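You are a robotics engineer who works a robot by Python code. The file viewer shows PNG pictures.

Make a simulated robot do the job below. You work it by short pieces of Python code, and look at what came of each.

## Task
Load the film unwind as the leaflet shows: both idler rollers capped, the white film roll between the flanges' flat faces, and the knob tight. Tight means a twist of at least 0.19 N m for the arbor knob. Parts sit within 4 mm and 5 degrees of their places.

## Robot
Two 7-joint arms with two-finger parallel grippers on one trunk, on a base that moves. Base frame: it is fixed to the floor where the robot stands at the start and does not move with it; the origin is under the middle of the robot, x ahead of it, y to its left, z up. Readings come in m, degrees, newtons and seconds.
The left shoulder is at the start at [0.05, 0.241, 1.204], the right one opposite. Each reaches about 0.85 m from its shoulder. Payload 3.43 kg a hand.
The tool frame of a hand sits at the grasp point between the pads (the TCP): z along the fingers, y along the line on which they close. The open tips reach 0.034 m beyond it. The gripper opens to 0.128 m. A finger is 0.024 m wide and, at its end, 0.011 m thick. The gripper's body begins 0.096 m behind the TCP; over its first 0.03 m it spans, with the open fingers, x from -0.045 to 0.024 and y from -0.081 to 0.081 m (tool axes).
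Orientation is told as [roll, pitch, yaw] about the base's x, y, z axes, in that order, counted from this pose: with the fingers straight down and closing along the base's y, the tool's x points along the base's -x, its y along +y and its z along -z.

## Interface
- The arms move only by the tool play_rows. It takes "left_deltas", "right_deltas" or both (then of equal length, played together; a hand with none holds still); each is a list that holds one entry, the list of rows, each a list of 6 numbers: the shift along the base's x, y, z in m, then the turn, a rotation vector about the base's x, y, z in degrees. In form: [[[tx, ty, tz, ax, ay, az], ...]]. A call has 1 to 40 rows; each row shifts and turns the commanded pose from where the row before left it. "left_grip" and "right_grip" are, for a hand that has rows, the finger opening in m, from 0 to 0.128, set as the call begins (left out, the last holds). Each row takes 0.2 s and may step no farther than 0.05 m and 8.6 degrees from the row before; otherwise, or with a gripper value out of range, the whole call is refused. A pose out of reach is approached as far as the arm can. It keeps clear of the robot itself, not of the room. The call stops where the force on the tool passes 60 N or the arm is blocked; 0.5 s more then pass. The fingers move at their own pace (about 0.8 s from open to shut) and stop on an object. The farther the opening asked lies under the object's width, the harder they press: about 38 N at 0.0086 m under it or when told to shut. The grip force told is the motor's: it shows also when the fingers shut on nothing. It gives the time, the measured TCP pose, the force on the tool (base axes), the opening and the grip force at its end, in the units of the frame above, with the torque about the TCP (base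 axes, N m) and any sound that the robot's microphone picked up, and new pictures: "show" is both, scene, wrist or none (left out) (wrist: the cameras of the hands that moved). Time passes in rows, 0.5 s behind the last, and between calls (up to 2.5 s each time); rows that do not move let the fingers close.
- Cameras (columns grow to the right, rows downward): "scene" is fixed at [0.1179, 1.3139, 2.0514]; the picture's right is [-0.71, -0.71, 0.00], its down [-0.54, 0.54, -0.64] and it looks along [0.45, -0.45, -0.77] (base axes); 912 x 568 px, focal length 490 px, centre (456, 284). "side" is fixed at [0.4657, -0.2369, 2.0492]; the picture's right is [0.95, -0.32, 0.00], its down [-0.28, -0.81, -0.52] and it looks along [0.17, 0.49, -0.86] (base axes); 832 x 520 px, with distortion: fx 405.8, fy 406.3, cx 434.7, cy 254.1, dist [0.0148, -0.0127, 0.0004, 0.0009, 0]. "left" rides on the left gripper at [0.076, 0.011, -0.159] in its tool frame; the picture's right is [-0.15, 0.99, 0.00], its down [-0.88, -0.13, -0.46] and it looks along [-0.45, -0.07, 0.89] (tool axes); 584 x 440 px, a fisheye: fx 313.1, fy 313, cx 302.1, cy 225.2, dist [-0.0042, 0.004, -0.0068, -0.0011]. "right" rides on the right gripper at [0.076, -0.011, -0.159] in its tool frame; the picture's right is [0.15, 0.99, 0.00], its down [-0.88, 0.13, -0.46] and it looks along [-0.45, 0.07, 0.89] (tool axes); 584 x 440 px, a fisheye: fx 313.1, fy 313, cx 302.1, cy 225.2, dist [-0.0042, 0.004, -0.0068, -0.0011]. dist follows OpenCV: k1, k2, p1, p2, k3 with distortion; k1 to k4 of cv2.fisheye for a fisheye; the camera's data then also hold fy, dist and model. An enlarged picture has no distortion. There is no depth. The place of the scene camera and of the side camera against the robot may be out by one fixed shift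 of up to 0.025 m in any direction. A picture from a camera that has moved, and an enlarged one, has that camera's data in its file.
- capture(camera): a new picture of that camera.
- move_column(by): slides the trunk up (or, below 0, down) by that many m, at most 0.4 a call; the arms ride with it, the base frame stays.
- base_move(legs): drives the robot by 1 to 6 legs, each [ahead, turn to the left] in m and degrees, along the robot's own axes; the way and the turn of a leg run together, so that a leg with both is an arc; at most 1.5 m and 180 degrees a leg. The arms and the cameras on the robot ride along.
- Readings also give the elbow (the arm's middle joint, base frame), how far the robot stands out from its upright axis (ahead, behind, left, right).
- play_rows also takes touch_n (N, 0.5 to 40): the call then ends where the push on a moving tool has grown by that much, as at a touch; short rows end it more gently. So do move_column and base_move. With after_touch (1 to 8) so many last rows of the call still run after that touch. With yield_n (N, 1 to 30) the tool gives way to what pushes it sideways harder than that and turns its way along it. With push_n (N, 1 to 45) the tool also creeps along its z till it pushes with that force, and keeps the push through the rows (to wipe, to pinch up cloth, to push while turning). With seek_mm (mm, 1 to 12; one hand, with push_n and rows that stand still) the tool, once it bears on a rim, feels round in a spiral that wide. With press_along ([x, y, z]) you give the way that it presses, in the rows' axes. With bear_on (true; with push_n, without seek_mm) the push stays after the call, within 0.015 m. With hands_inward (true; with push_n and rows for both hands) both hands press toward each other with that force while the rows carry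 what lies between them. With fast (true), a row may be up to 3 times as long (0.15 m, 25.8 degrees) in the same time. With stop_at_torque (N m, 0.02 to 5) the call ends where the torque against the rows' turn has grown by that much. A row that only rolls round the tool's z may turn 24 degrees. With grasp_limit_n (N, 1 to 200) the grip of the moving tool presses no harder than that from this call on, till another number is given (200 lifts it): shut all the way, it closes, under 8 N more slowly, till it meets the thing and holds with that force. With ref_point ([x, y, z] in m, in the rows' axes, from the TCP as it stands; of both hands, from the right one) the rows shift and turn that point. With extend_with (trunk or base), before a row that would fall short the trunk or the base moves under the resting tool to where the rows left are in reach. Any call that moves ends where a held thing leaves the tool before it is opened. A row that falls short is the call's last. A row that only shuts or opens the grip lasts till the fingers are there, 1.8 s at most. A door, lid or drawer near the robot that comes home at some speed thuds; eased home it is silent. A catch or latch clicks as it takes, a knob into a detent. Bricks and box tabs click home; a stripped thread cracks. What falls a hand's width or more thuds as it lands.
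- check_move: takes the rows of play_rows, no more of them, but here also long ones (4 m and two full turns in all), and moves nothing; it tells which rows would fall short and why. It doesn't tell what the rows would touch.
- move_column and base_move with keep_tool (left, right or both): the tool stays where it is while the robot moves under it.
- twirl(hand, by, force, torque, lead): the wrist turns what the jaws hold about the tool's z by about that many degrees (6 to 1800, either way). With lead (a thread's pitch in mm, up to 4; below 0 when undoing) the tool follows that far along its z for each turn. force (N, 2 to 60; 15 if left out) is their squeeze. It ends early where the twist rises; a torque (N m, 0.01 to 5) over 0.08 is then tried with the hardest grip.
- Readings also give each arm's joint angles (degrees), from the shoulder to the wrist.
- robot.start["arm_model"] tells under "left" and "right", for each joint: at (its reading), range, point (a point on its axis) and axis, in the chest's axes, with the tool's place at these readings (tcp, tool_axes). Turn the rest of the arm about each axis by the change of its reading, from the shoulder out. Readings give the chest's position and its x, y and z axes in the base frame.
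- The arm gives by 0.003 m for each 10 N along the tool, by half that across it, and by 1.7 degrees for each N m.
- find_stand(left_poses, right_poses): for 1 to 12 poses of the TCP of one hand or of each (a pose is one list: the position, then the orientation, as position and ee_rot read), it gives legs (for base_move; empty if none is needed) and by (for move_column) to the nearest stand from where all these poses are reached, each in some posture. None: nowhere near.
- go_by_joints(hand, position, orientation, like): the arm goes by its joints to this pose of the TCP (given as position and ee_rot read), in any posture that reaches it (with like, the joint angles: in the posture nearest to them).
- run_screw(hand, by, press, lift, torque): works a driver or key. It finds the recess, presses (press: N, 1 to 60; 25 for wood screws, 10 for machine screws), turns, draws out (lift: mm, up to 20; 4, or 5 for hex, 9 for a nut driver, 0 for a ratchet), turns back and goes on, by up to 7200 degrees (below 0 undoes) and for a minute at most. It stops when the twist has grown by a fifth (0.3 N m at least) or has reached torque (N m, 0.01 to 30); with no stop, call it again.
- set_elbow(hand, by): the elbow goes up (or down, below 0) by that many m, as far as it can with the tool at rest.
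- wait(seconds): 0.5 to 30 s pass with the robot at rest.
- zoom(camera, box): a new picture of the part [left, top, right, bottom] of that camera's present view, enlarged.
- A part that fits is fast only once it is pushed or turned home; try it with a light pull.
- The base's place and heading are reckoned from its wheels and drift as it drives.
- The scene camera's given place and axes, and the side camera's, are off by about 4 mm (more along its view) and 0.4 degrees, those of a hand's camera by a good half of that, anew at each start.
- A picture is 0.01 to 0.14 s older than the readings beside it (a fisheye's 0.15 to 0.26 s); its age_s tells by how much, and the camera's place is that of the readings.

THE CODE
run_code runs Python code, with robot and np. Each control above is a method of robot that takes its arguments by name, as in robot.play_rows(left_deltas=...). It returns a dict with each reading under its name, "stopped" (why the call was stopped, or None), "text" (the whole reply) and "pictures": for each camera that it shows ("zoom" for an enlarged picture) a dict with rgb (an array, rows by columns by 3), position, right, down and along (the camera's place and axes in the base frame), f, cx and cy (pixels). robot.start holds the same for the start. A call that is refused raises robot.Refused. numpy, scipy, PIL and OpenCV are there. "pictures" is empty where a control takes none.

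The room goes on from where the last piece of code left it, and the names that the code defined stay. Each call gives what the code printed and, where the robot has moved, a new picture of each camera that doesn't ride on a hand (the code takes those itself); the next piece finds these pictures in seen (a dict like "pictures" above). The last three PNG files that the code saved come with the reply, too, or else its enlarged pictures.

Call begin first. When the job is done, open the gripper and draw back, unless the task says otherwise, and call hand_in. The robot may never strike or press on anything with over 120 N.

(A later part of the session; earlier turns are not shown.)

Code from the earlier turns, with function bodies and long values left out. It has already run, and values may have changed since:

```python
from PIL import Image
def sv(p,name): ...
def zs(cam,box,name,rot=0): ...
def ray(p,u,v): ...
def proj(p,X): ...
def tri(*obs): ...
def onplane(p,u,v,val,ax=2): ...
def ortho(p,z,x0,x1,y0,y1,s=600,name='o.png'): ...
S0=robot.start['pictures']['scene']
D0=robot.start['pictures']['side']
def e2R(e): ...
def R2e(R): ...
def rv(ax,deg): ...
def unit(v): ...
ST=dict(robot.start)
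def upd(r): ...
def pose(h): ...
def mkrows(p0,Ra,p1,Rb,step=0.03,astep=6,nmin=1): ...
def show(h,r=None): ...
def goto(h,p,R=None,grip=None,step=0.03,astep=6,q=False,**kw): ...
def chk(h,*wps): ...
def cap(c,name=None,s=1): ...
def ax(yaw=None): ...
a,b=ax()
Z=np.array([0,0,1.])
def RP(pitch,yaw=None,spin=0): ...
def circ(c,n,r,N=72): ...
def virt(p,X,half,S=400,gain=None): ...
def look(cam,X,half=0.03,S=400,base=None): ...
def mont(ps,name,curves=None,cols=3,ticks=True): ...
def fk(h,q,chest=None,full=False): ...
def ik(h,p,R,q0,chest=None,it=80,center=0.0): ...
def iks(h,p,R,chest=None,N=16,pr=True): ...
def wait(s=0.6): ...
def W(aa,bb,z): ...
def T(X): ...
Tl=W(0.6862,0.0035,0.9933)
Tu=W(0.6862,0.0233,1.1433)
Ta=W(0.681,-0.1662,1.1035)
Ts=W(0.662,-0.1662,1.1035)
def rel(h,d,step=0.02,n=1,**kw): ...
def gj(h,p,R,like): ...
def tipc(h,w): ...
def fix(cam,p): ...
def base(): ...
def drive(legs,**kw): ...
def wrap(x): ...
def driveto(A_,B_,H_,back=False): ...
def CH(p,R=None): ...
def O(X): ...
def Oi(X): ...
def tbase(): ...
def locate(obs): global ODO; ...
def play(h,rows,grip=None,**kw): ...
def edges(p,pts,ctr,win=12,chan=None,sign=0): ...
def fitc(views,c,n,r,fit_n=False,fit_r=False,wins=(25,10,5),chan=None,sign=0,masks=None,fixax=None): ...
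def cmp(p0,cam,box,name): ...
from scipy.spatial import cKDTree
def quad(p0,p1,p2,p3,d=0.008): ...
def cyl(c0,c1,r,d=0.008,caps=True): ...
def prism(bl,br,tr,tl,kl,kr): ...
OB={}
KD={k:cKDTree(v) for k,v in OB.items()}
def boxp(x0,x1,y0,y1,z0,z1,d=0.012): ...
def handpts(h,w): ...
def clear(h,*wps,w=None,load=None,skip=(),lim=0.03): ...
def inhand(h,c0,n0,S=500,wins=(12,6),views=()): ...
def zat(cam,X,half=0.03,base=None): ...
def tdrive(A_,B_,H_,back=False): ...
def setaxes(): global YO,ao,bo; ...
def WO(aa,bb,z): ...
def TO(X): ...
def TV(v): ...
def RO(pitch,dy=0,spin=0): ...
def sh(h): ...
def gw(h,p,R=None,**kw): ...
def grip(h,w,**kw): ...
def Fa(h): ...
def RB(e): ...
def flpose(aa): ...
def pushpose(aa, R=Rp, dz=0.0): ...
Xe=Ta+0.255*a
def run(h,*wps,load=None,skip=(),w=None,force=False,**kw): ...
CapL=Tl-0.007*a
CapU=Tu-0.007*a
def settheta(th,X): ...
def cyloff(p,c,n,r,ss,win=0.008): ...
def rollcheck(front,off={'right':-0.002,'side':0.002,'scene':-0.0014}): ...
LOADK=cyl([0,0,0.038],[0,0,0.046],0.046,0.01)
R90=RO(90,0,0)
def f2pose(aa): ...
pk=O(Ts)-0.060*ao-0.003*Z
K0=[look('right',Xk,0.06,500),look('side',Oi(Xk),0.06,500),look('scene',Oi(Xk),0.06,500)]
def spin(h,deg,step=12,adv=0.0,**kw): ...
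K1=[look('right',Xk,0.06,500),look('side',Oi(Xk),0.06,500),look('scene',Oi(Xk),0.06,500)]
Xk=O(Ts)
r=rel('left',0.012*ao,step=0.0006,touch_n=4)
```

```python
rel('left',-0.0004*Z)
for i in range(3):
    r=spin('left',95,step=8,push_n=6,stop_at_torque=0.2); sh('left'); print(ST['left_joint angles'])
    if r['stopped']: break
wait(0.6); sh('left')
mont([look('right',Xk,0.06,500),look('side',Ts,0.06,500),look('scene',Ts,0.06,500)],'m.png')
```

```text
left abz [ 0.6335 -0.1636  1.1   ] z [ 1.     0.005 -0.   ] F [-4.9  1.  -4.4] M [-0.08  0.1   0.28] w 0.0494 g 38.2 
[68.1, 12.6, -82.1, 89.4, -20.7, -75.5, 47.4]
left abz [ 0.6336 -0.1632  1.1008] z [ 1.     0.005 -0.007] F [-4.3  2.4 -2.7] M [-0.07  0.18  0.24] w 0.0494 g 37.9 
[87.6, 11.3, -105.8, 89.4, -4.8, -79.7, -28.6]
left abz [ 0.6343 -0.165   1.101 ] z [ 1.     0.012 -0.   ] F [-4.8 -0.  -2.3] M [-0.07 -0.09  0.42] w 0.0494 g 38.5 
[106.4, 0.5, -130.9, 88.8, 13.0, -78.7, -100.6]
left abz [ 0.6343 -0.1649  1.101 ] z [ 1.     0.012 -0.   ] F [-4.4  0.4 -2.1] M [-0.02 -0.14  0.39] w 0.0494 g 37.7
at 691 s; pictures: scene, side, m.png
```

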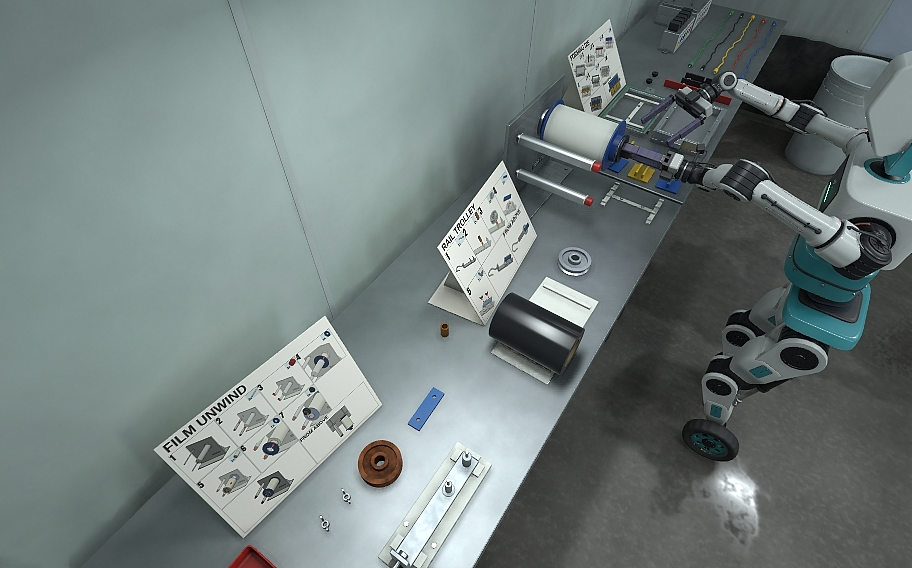

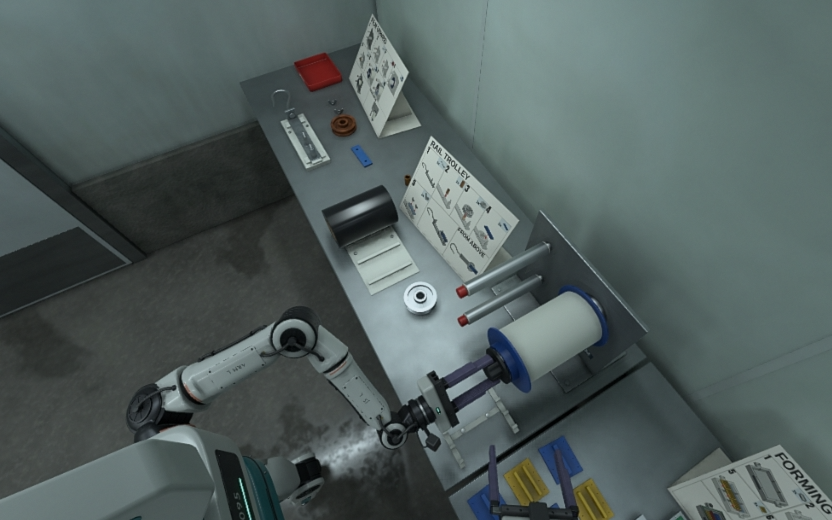

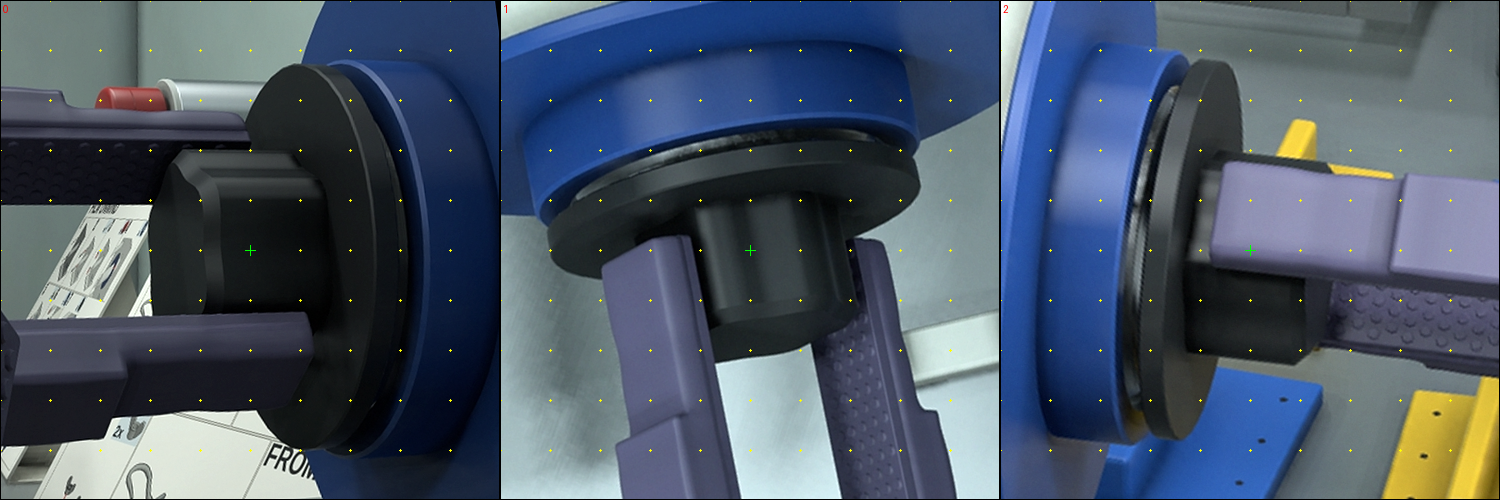

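```python
play('left',[[0,0,-0.0002,0,0,0.25]]*2); sh('left')
for i in range(4):
    rel('left',-0.0012*ao,n=2); sh('left')
    if Fa('left')>2.5: break
held=Fa('left')>2.0
rel('left',0.0012*ao,n=2); sh('left'); print('held',held)
```

```text
left abz [ 0.6343 -0.165   1.101 ] z [ 1.     0.012 -0.   ] F [-4.9  1.3 -3.2] M [ 0.04 -0.03  0.1 ] w 0.0494 g 37.9 
left abz [ 0.6343 -0.165   1.101 ] z [1.    0.014 0.003] F [-4.6 -0.3 -1.8] M [-0.   -0.06  0.11] w 0.0494 g 38.2 
left abz [ 0.6343 -0.165   1.101 ] z [1.    0.014 0.003] F [-2.6  0.5 -1.1] M [0.02 0.02 0.03] w 0.0494 g 37.6 
left abz [ 0.6343 -0.165   1.101 ] z [1.    0.014 0.003] F [ 0.4 -3.2 -0.9] M [-0.01 -0.01  0.03] w 0.0494 g 37.9 
left abz [ 0.6343 -0.165   1.101 ] z [1.    0.014 0.003] F [ 2.3 -2.6 -0.7] M [0.06 0.02 0.01] w 0.0494 g 37.8 
left abz [ 0.6343 -0.165   1.101 ] z [1.    0.014 0.003] F [ 3.1 -2.7 -0.6] M [-0.01 -0.01 -0.03] w 0.0494 g 37.8 
held True
at 694 s; pictures: scene, side
```

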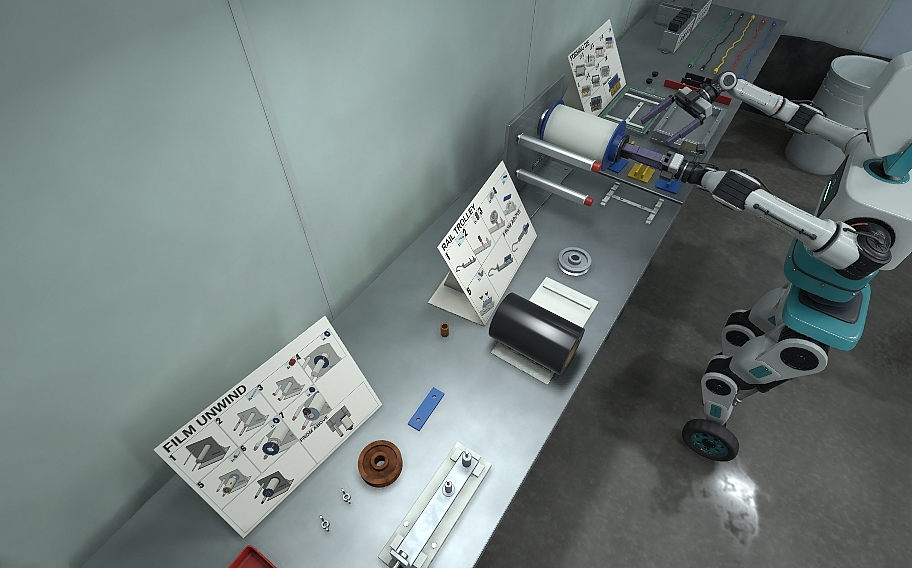

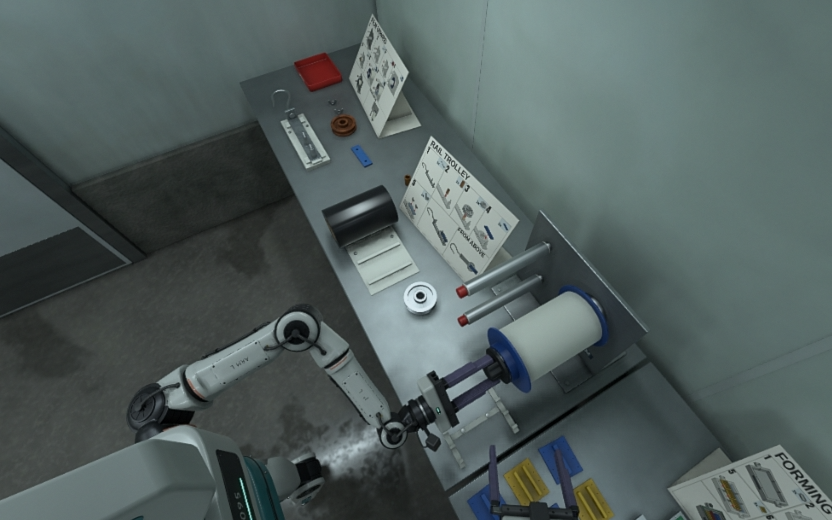

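```python
grip('left',0.062)
spin('left',-180); sh('left'); print(ST['left_joint angles'])
r=upd(robot.twirl(hand='left',by=1080,force=8,torque=0.28,lead=1.75))
print('\n'.join(l for l in r['text'].split('\n') if not l.startswith(('left_','right_','chest','trunk','robot','stands'))))
wait(0.6); sh('left'); print(ST['left_joint angles'])
mont([look('right',Xk,0.06,500),look('side',Ts,0.06,500),look('scene',Ts,0.06,500)],'m.png')
```

```text
left abz [ 0.6347 -0.1646  1.0993] z [1.    0.014 0.003] F [-0.5  0.8 -0.4] M [-0.04 -0.01  0.01] w 0.0622 g 0.1 
left abz [ 0.6324 -0.1652  1.0991] z [ 1.    -0.011  0.003] F [0.7 0.2 0.5] M [0.02 0.02 0.02] w 0.0622 g 0.0 
[60.2, 11.4, -72.3, 90.0, -26.5, -71.4, 29.8]
clock: 768.8
stops so far: 1
fingers rolled: 784.0
strokes: 8
stopped: the twist at the wrist rose to the torque asked for
left abz [ 0.6346 -0.1637  1.1006] z [ 1.    -0.002 -0.014] F [-0.3 -0.5  0. ] M [-0.04  0.02 -0.01] w 0.0756 g 0.1 
[61.2, 11.1, -72.6, 89.4, -24.8, -72.0, -71.4]
at 769 s; pictures: scene, side, m.png
```

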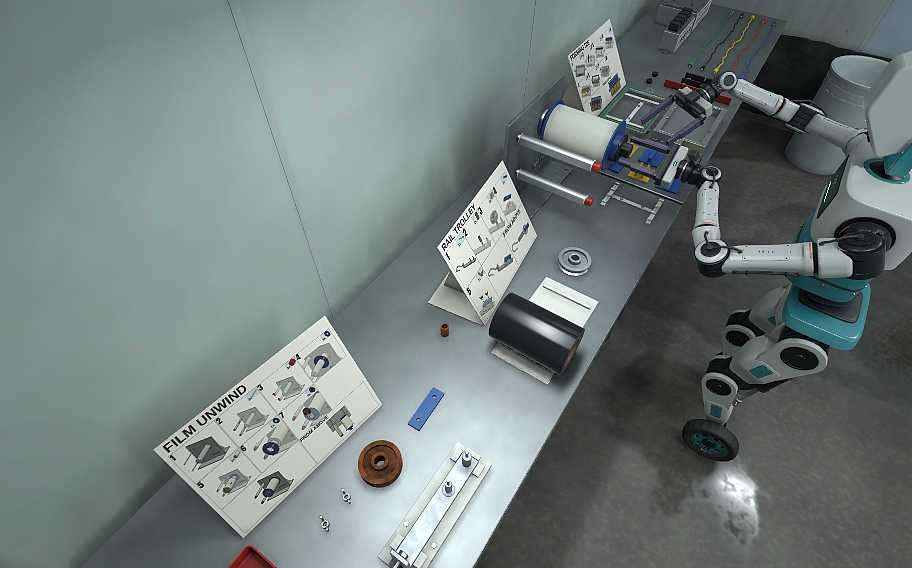

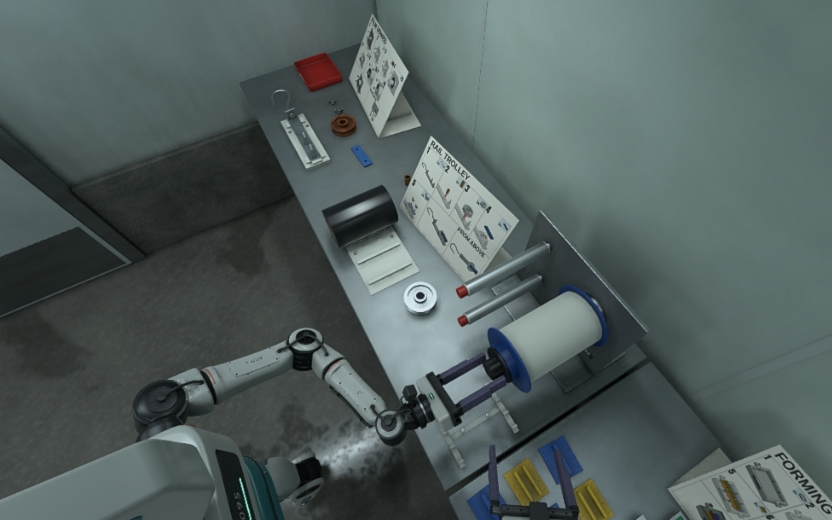

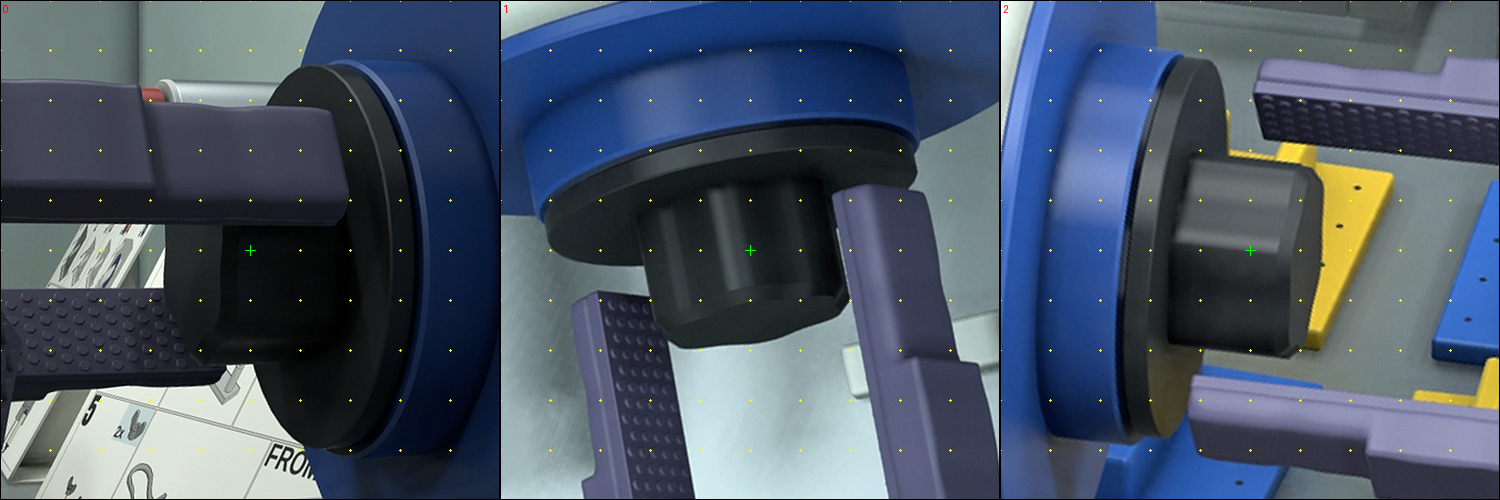

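```python
def Mavg(n=5):
    v=[]
    for i in range(n): wait(0.5); v.append(TV(ST['left_ft_torque'])[0])
    return float(np.mean(v))
m_free=Mavg(6); print('free',round(m_free,3))
p,R=pose('left'); grip('left',0.0,grasp_limit_n=200); 
print('gripped',round(Mavg(4),3),ST['left_gripper_width'])
kv0=look('scene',Ts,0.06,500); tot=0
for i in range(16):
    play('left',[list(map(float,np.r_[0,0,0,ao*0.06]))]*2); tot+=0.12
    m=Mavg(4)-m_free; print('cmd %.2f deg  twist %.3f  J7 %s'%(tot,m,ST['left_joint angles'][6]), 'crack' in ST['text'])
    if m<-0.27: break
kv1=look('scene',Ts,0.06,500)
mont([kv0,kv1],'m.png')
```

```text
free -0.001
left abz [ 0.6346 -0.1636  1.1006] z [ 1.    -0.001 -0.014] F [-0.2 -0.2  0.4] M [0.01 0.04 0.02] w 0.0493 g 37.8 
gripped -0.01 0.0493
cmd 0.12 deg  twist -0.004  J7 -71.4 False
cmd 0.24 deg  twist -0.021  J7 -71.3 False
cmd 0.36 deg  twist -0.002  J7 -71.3 False
cmd 0.48 deg  twist -0.164  J7 -71.3 False
cmd 0.60 deg  twist -0.142  J7 -71.2 False
cmd 0.72 deg  twist -0.334  J7 -71.3 False
at 791 s; pictures: scene, side, m.png
```

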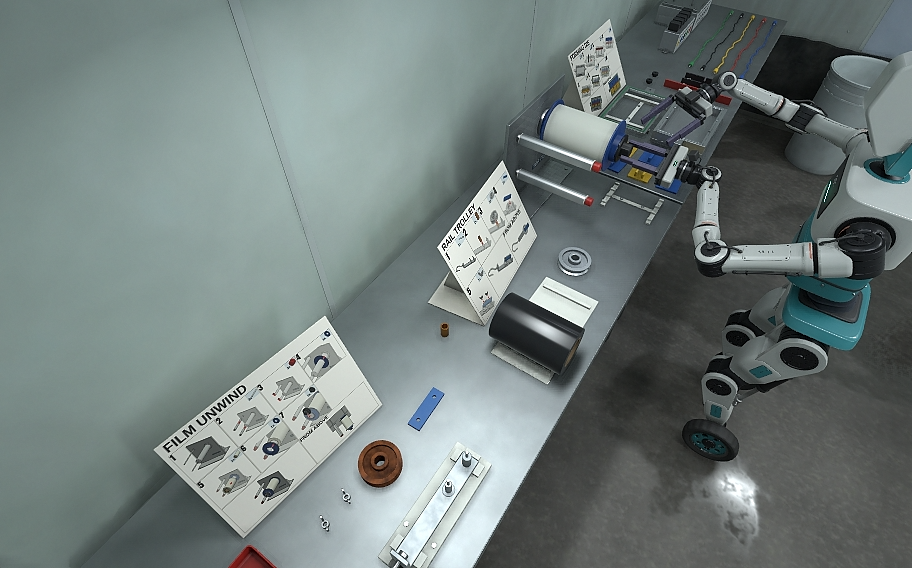

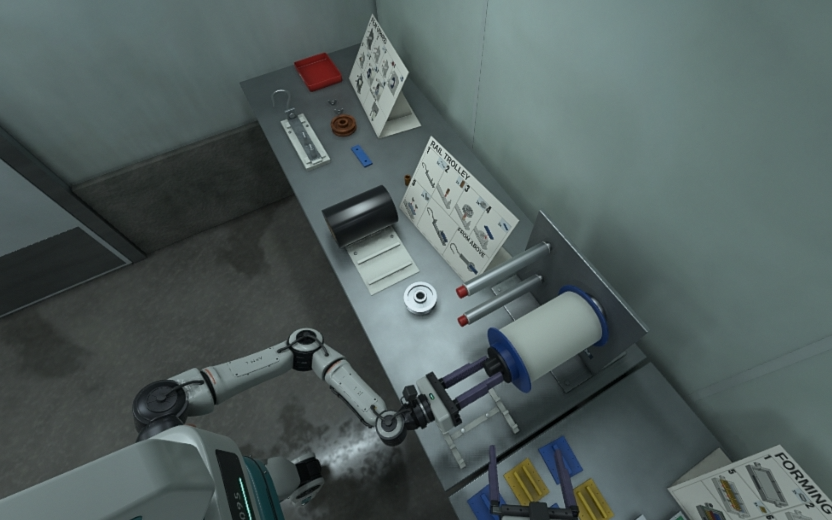

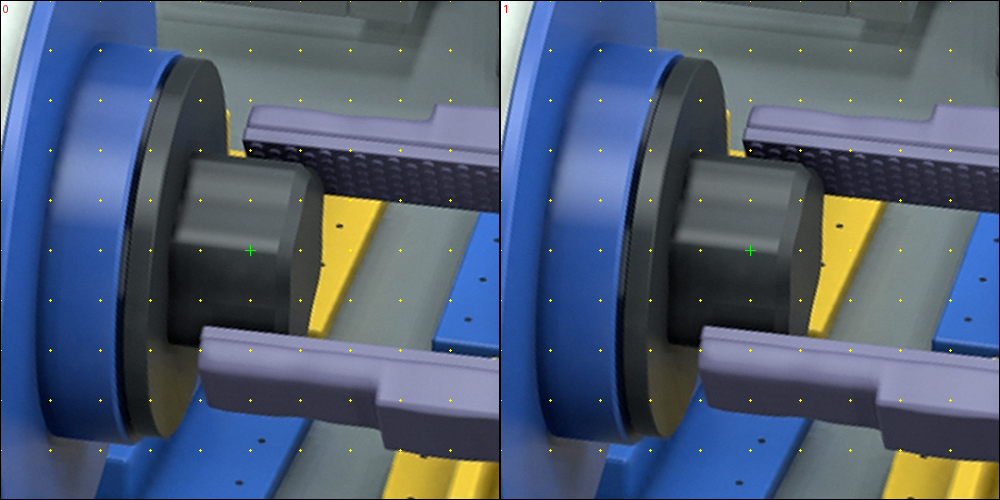

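```python
grip('left',0.07); wait(0.5)
rel('left',-0.06*ao,step=0.008); sh('left')
p,R=pose('left'); print(TV(R[:,0]))
OB['knob']=cyl(W(0.645,-0.163,1.102),W(0.684,-0.163,1.102),0.046); KD['knob']=cKDTree(OB['knob'])
x=TV(R[:,0]); sp_now=np.degrees(np.arctan2(x[1],-x[2]))%360; print(sp_now)
run('right',(WO(0.55,-0.40,1.18),RO(60,30)),CH([0.50,-0.28,1.26],RP(60,0)),step=0.025)
pc=O(Tl)-0.003*Z
r=run('left',(WO(0.56,-0.10,1.10),RO(90,0,sp_now/2)),(WO(0.58,-0.02,1.06),R90),(pc-0.06*ao,R90),step=0.015,astep=7,grip=0.045)
p,R=pose('left')
mont([look('left',O(CapL),0.035),look('side',CapL,0.04),look('scene',CapL,0.04)],'m.png')
```

```text
left abz [ 0.6346 -0.1637  1.1004] z [ 1.    0.   -0.01] F [ 0.7 -0.4 -0.1] M [-0.02 -0.01  0.  ] w 0.0703 g 0.1 
left abz [ 0.5747 -0.1649  1.0991] z [ 1.    0.   -0.01] F [-0.   0.3  0.2] M [0.04 0.04 0.  ] w 0.0703 g 0.0 
[0.0085 0.4725 0.8813]
151.80390302043122
5 rows: every row is in reach
clearance<30 mm: {}
right abz [ 0.4631 -0.4489  1.2602] z [ 0.864  0.002 -0.503] F [-0.7  0.   0.3] M [-0.   -0.02  0.02] w 0.1282 g 0.0 
   J [90.8, 65.1, -51.2, 128.2, 62.9, -89.7, 54.9] elbow [ 0.15 -0.68  1.22]
14 rows: every row is in reach
clearance<30 mm: {'fing/rollers': (0.025, 2), 'cam/table': (0.019, 2)}
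left abz [0.6259 0.0053 0.9911] z [1.    0.001 0.005] F [-0.5 -0.9 -0.1] M [ 0.01 -0.02  0.  ] w 0.0454 g 0.1 
   J [15.6, 8.1, -19.8, 96.5, -39.4, -28.2, 49.1] elbow [0.12 0.11 0.91]
at 805 s; pictures: scene, side, m.png
```

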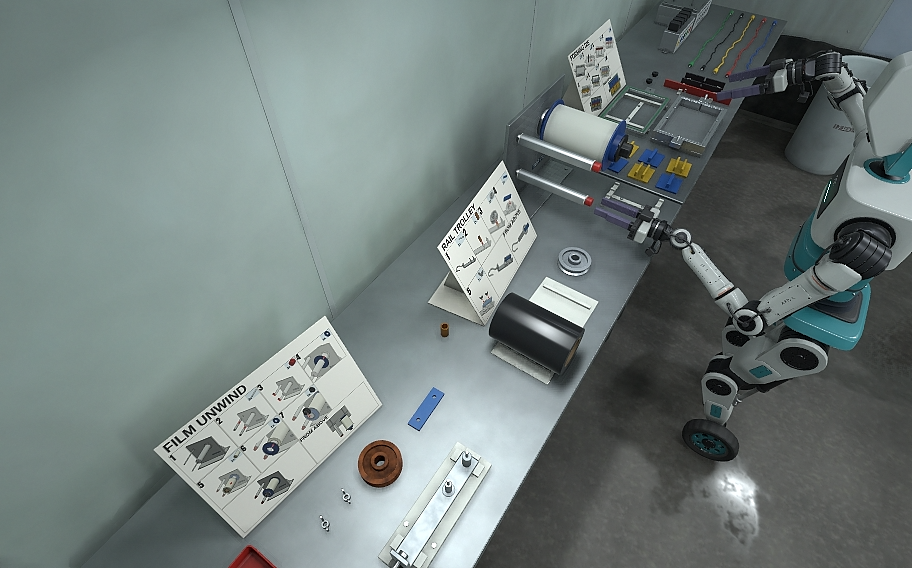

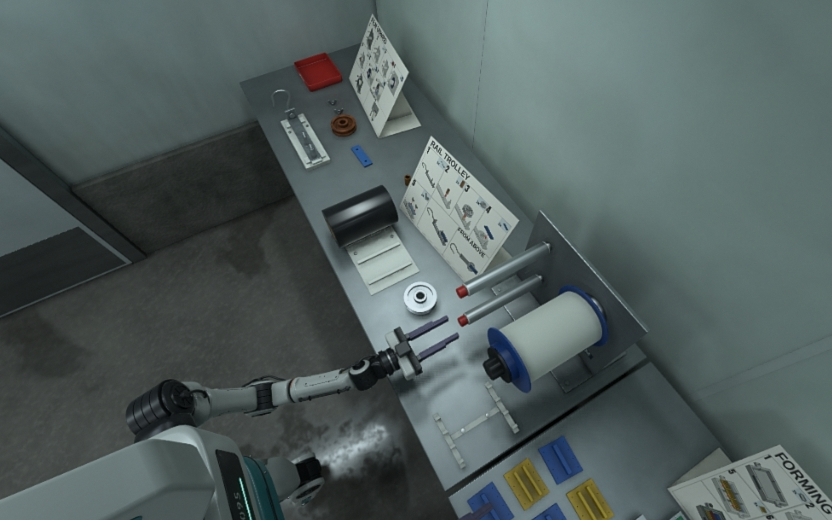

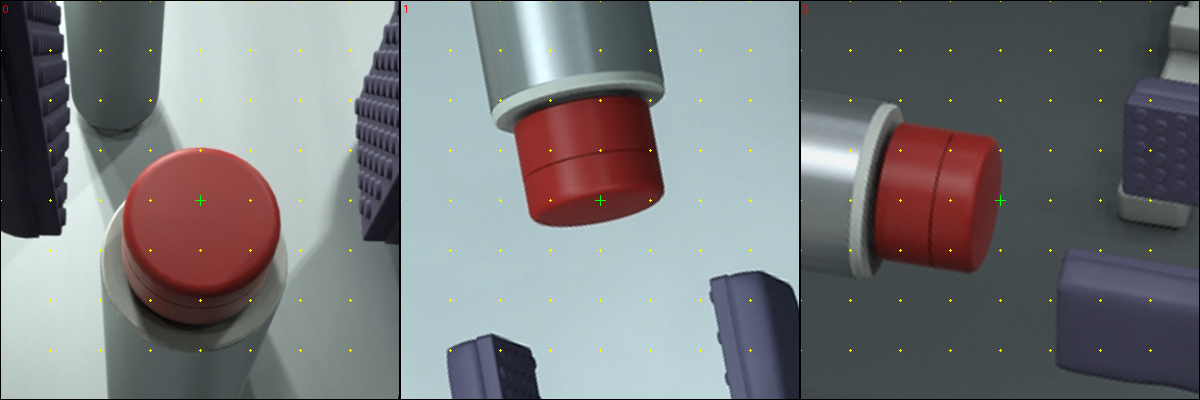

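```python
rel('left',0.0013*bo)
r=rel('left',0.031*ao,step=0.004,touch_n=3); sh('left')
if not r['stopped']:
    grip('left',0.0,grasp_limit_n=15); wait(1.0); sh('left')
    k=0
    for i in range(4):
        rel('left',-0.001*ao,n=2); k+=1; wait(0.5); sh('left')
        if Fa('left')>2.5: break
    rel('left',0.001*k*ao,n=2)
    grip('left',0.05,grasp_limit_n=200); wait(0.5)
rel('left',-0.06*ao,step=0.01)
run('left',(WO(0.55,0.04,1.10),RO(75)),(WO(0.47,0.08,1.22),RO(55,-10)),step=0.02,grip=0.128)
mont([look('scene',W(0.80,-0.08,1.09),0.24,700),look('side',W(0.80,-0.08,1.09),0.24,700)],'m.png',ticks=False)
mont([look('scene',CapL,0.035),look('scene',CapU,0.035),look('scene',Xe,0.07),look('scene',Tl+0.255*a,0.035),look('scene',Tu+0.255*a,0.035),look('scene',Ta+0.01*a,0.09)],'m2.png',ticks=False)
s1=cap('scene'); d1=cap('side'); ims=[]
for p0,p1 in((S0,s1),(D0,d1)):
    g0=p0['rgb'].astype(float).mean(2); g1=p1['rgb'].astype(float).mean(2); g1*=np.median(g0)/np.median(g1)
    ims.append(np.clip(np.stack([g0,g1,g1],2),0,255).astype(np.uint8)[:520,:832])
Image.fromarray(np.hstack([ims[0][:,120:800],ims[1][:,220:]])).save('m3.png')
```

```text
left abz [0.6557 0.0071 0.9915] z [ 1.    -0.001  0.005] F [-0.  -0.6  0.5] M [ 0.02 -0.01  0.01] w 0.0454 g 0.1 
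left abz [0.6566 0.0072 0.9898] z [ 1.    -0.004  0.005] F [-0.4 -2.3  0.6] M [-0.01  0.01  0.  ] w 0.0274 g 13.7 
left abz [0.6567 0.0073 0.9898] z [1.    0.001 0.003] F [-0.6 -2.5 -0.8] M [-0.03  0.02  0.02] w 0.0273 g 14.0 
left abz [0.6566 0.0072 0.9898] z [ 1.    -0.001  0.005] F [ 1.7 -1.9  0.4] M [ 0.    0.   -0.05] w 0.0273 g 14.2 
left abz [0.6566 0.0073 0.9898] z [ 1.    -0.002  0.005] F [ 4.8 -2.4 -0.7] M [-0.06  0.01 -0.02] w 0.0273 g 13.5 
left abz [0.6574 0.008  0.99  ] z [1.    0.006 0.007] F [-0.1  0.1  0.1] M [ 0.03  0.03 -0.01] w 0.0501 g 0.0 
4 rows: every row is in reach
clearance<30 mm: {}
left abz [0.4705 0.081  1.2192] z [ 0.804 -0.146 -0.576] F [0.7 0.9 0.7] M [-0.01  0.02 -0.02] w 0.1282 g 0.0 
   J [57.9, 34.2, -9.8, 127.5, 47.3, -114.0, 28.4] elbow [0.25 0.24 1.09]
at 821 s; pictures: scene, side, m.png, m2.png, m3.png
```

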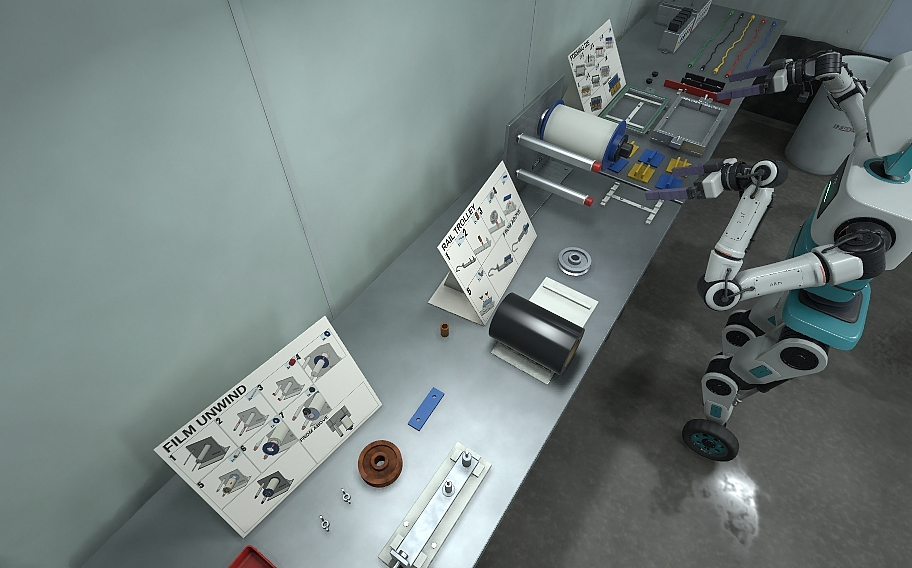

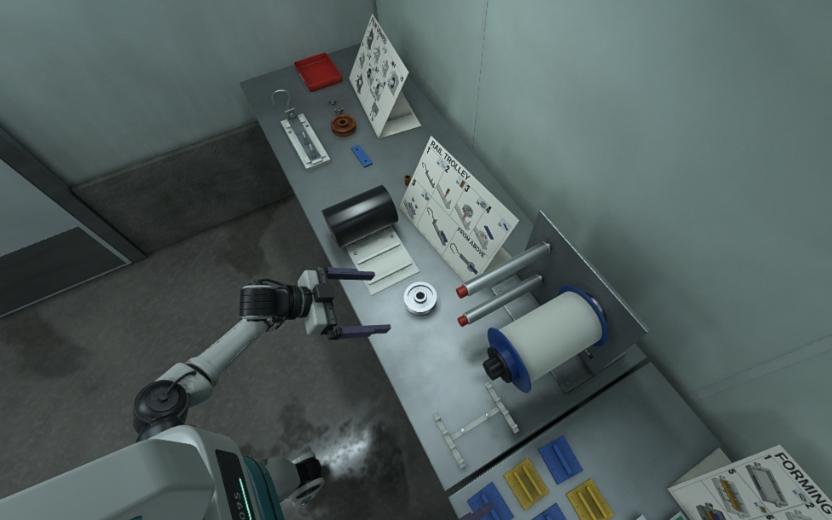

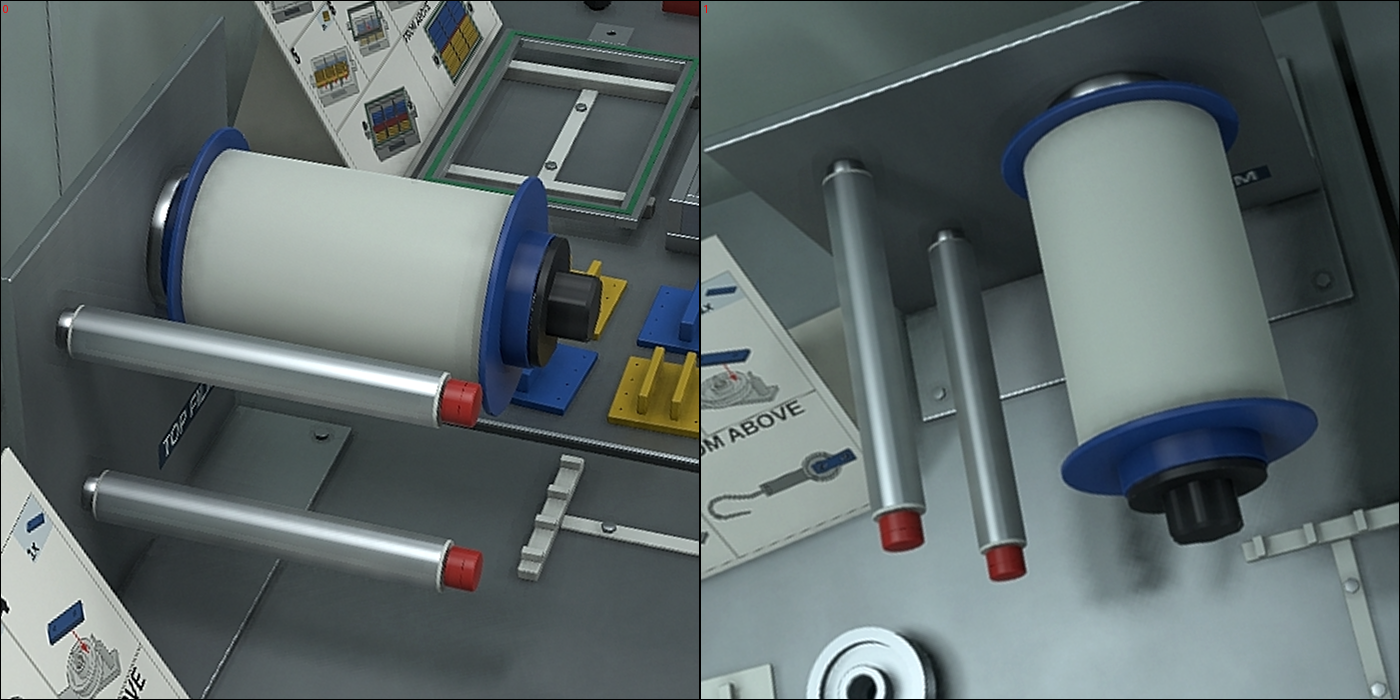

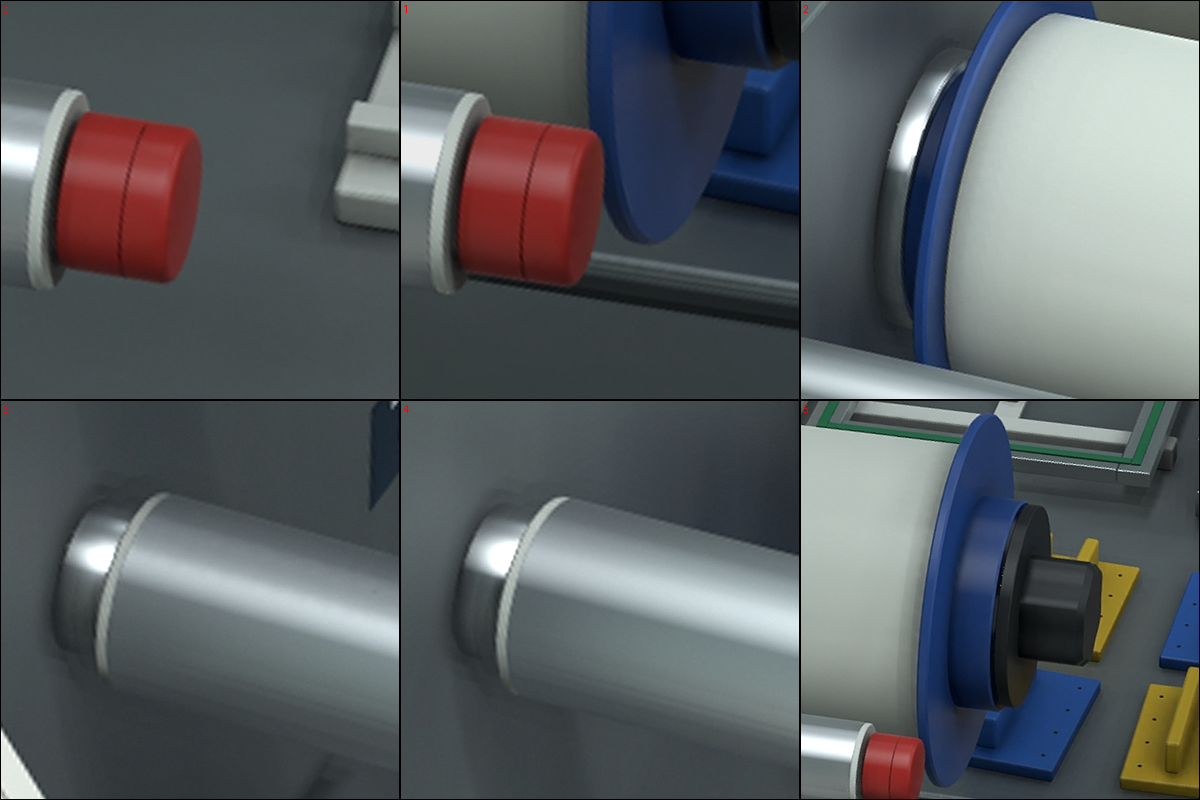

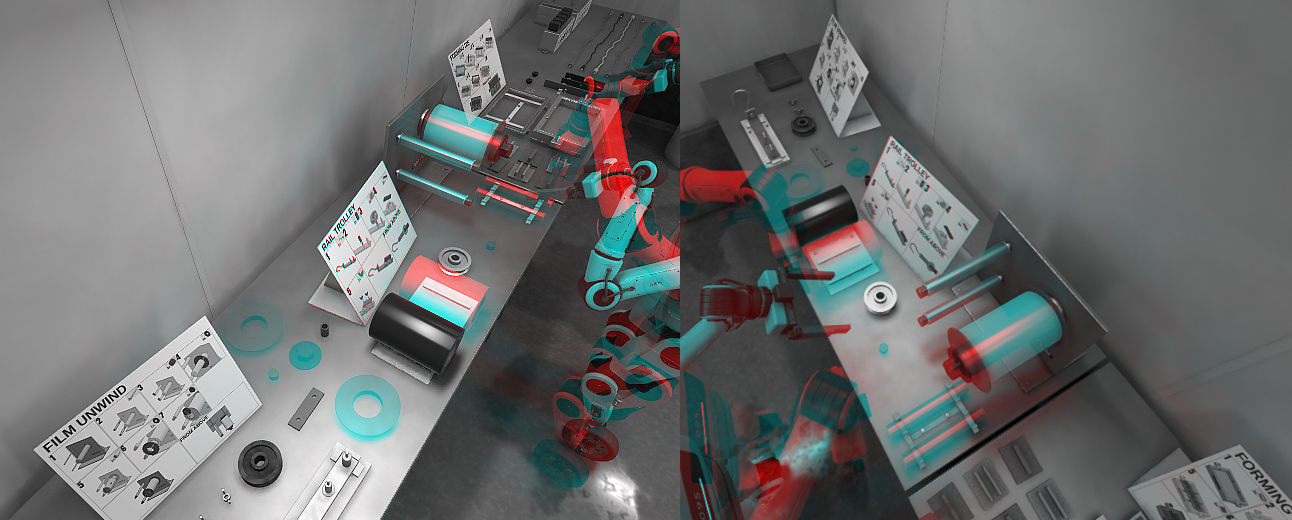

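```python
from PIL import Image
r = robot.wait(seconds=1.0)
print(r["text"][:1500])
for cam in ("scene","side"):
    p = robot.capture(camera=cam)["pictures"][cam]
    Image.fromarray(np.asarray(p["rgb"]).astype(np.uint8)).save(f"last_{cam}.png")
```

```text
clock: 821.5
left_position: [0.5695, 0.1855, 1.2193]
left_ee_rot: [0.3, -54.8, -0.1]
left_wrist_force: [-0.6, -0.2, -0.7]
left_mean force: [0.3, 0.32, 0.11]
left_ft_torque: [0.02, 0.02, 0.04]
left_gripper_width: 0.1282
left_grip_force: 0.0
left_joint angles: [57.9, 34.2, -9.8, 127.5, 47.3, -114.0, 28.4]
left_elbow: [0.3226, 0.3043, 1.0854]
right_position: [0.6592, -0.3393, 1.2588]
right_ee_rot: [0.3, -59.8, 10.3]
right_wrist_force: [-1.0, -0.4, 0.7]
right_mean force: [0.07, -0.26, 0.15]
right_ft_torque: [0.01, 0.01, 0.01]
right_gripper_width: 0.1282
right_grip_force: 0.1
right_joint angles: [90.9, 65.1, -51.1, 128.1, 63.0, -89.9, 54.8]
right_elbow: [0.3989, -0.6256, 1.2209]
trunk travel left (down, up): [-0.376, 0.025]
robot x, y, heading: [0.117, -0.1513, 10.1]
stands out: [0.55, 0.28, 0.482, 0.585]
chest position: [0.1188, -0.1497, 1.2056]
chest axes: [[0.9843, 0.1763, 0.0], [-0.1763, 0.9843, 0.0], [0.0, 0.0, 1.0]]
stops so far: 1
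at 822 s; pictures: scene, side, last_scene.png, last_side.png
```

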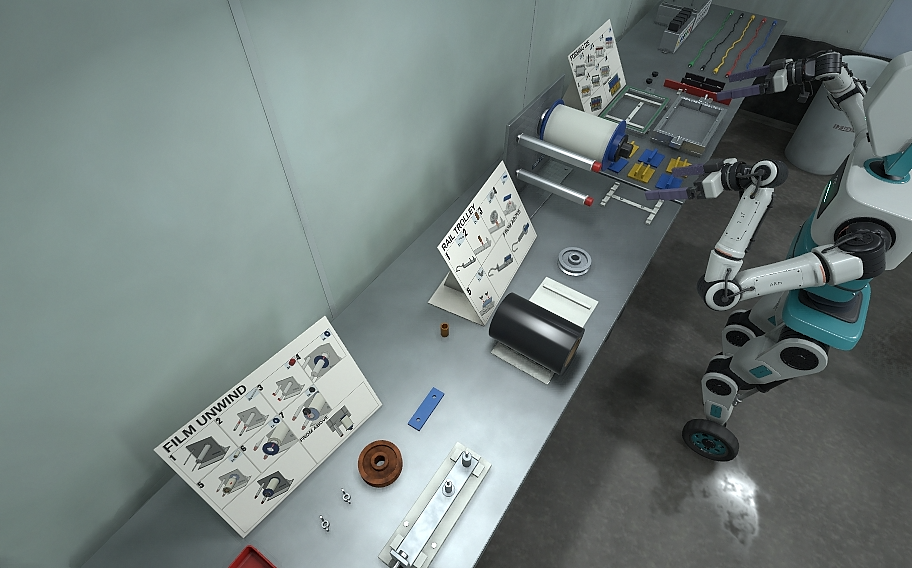

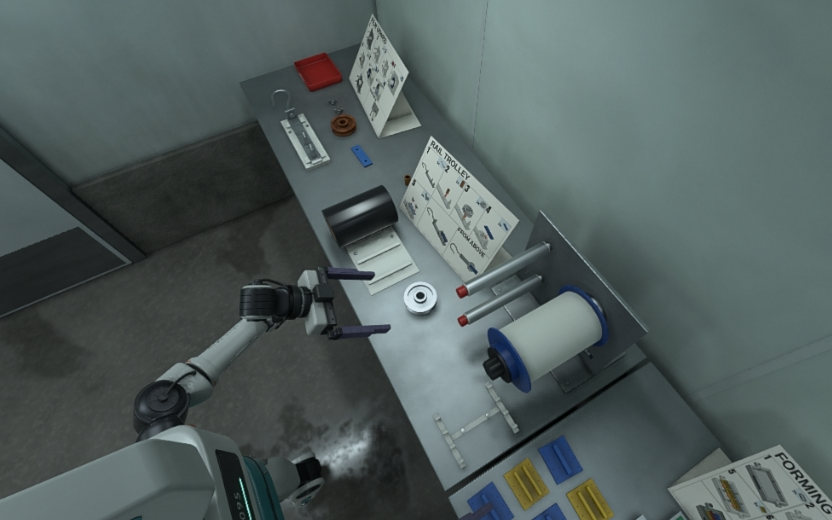

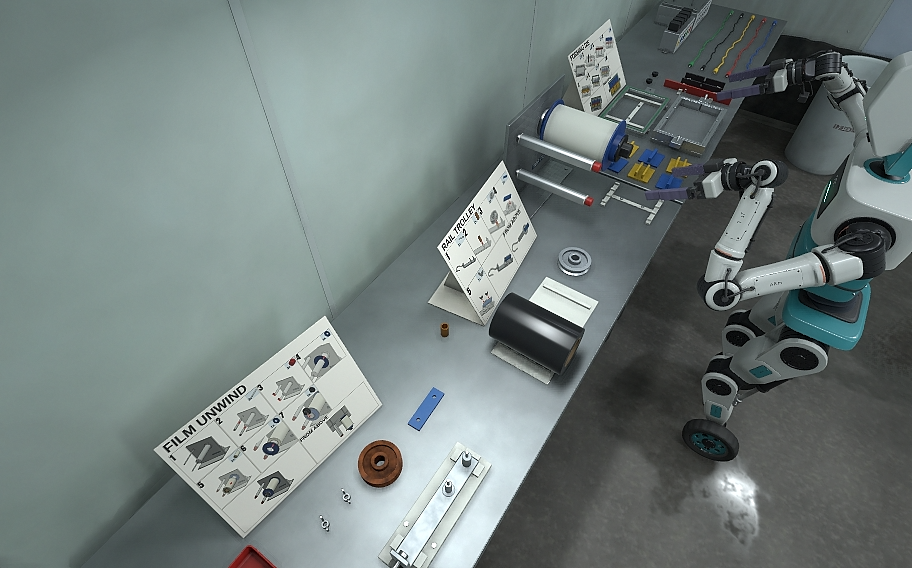

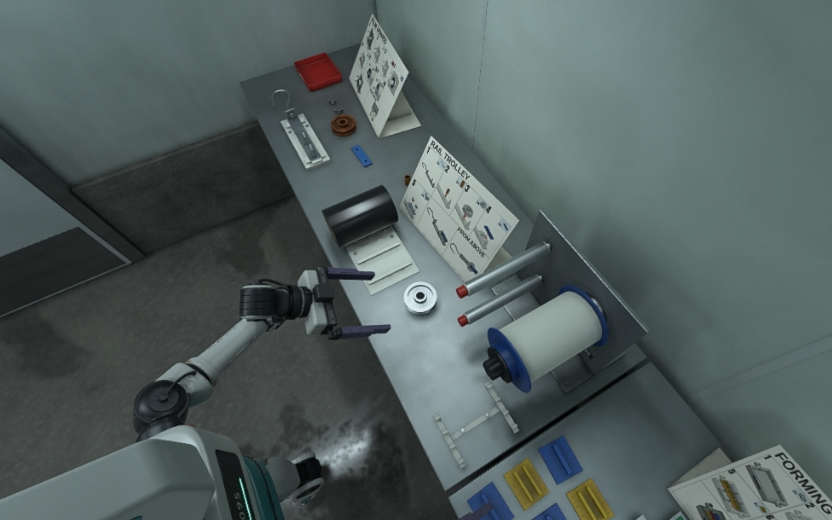

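Request:
hand_in()

```text
Handed in.
```

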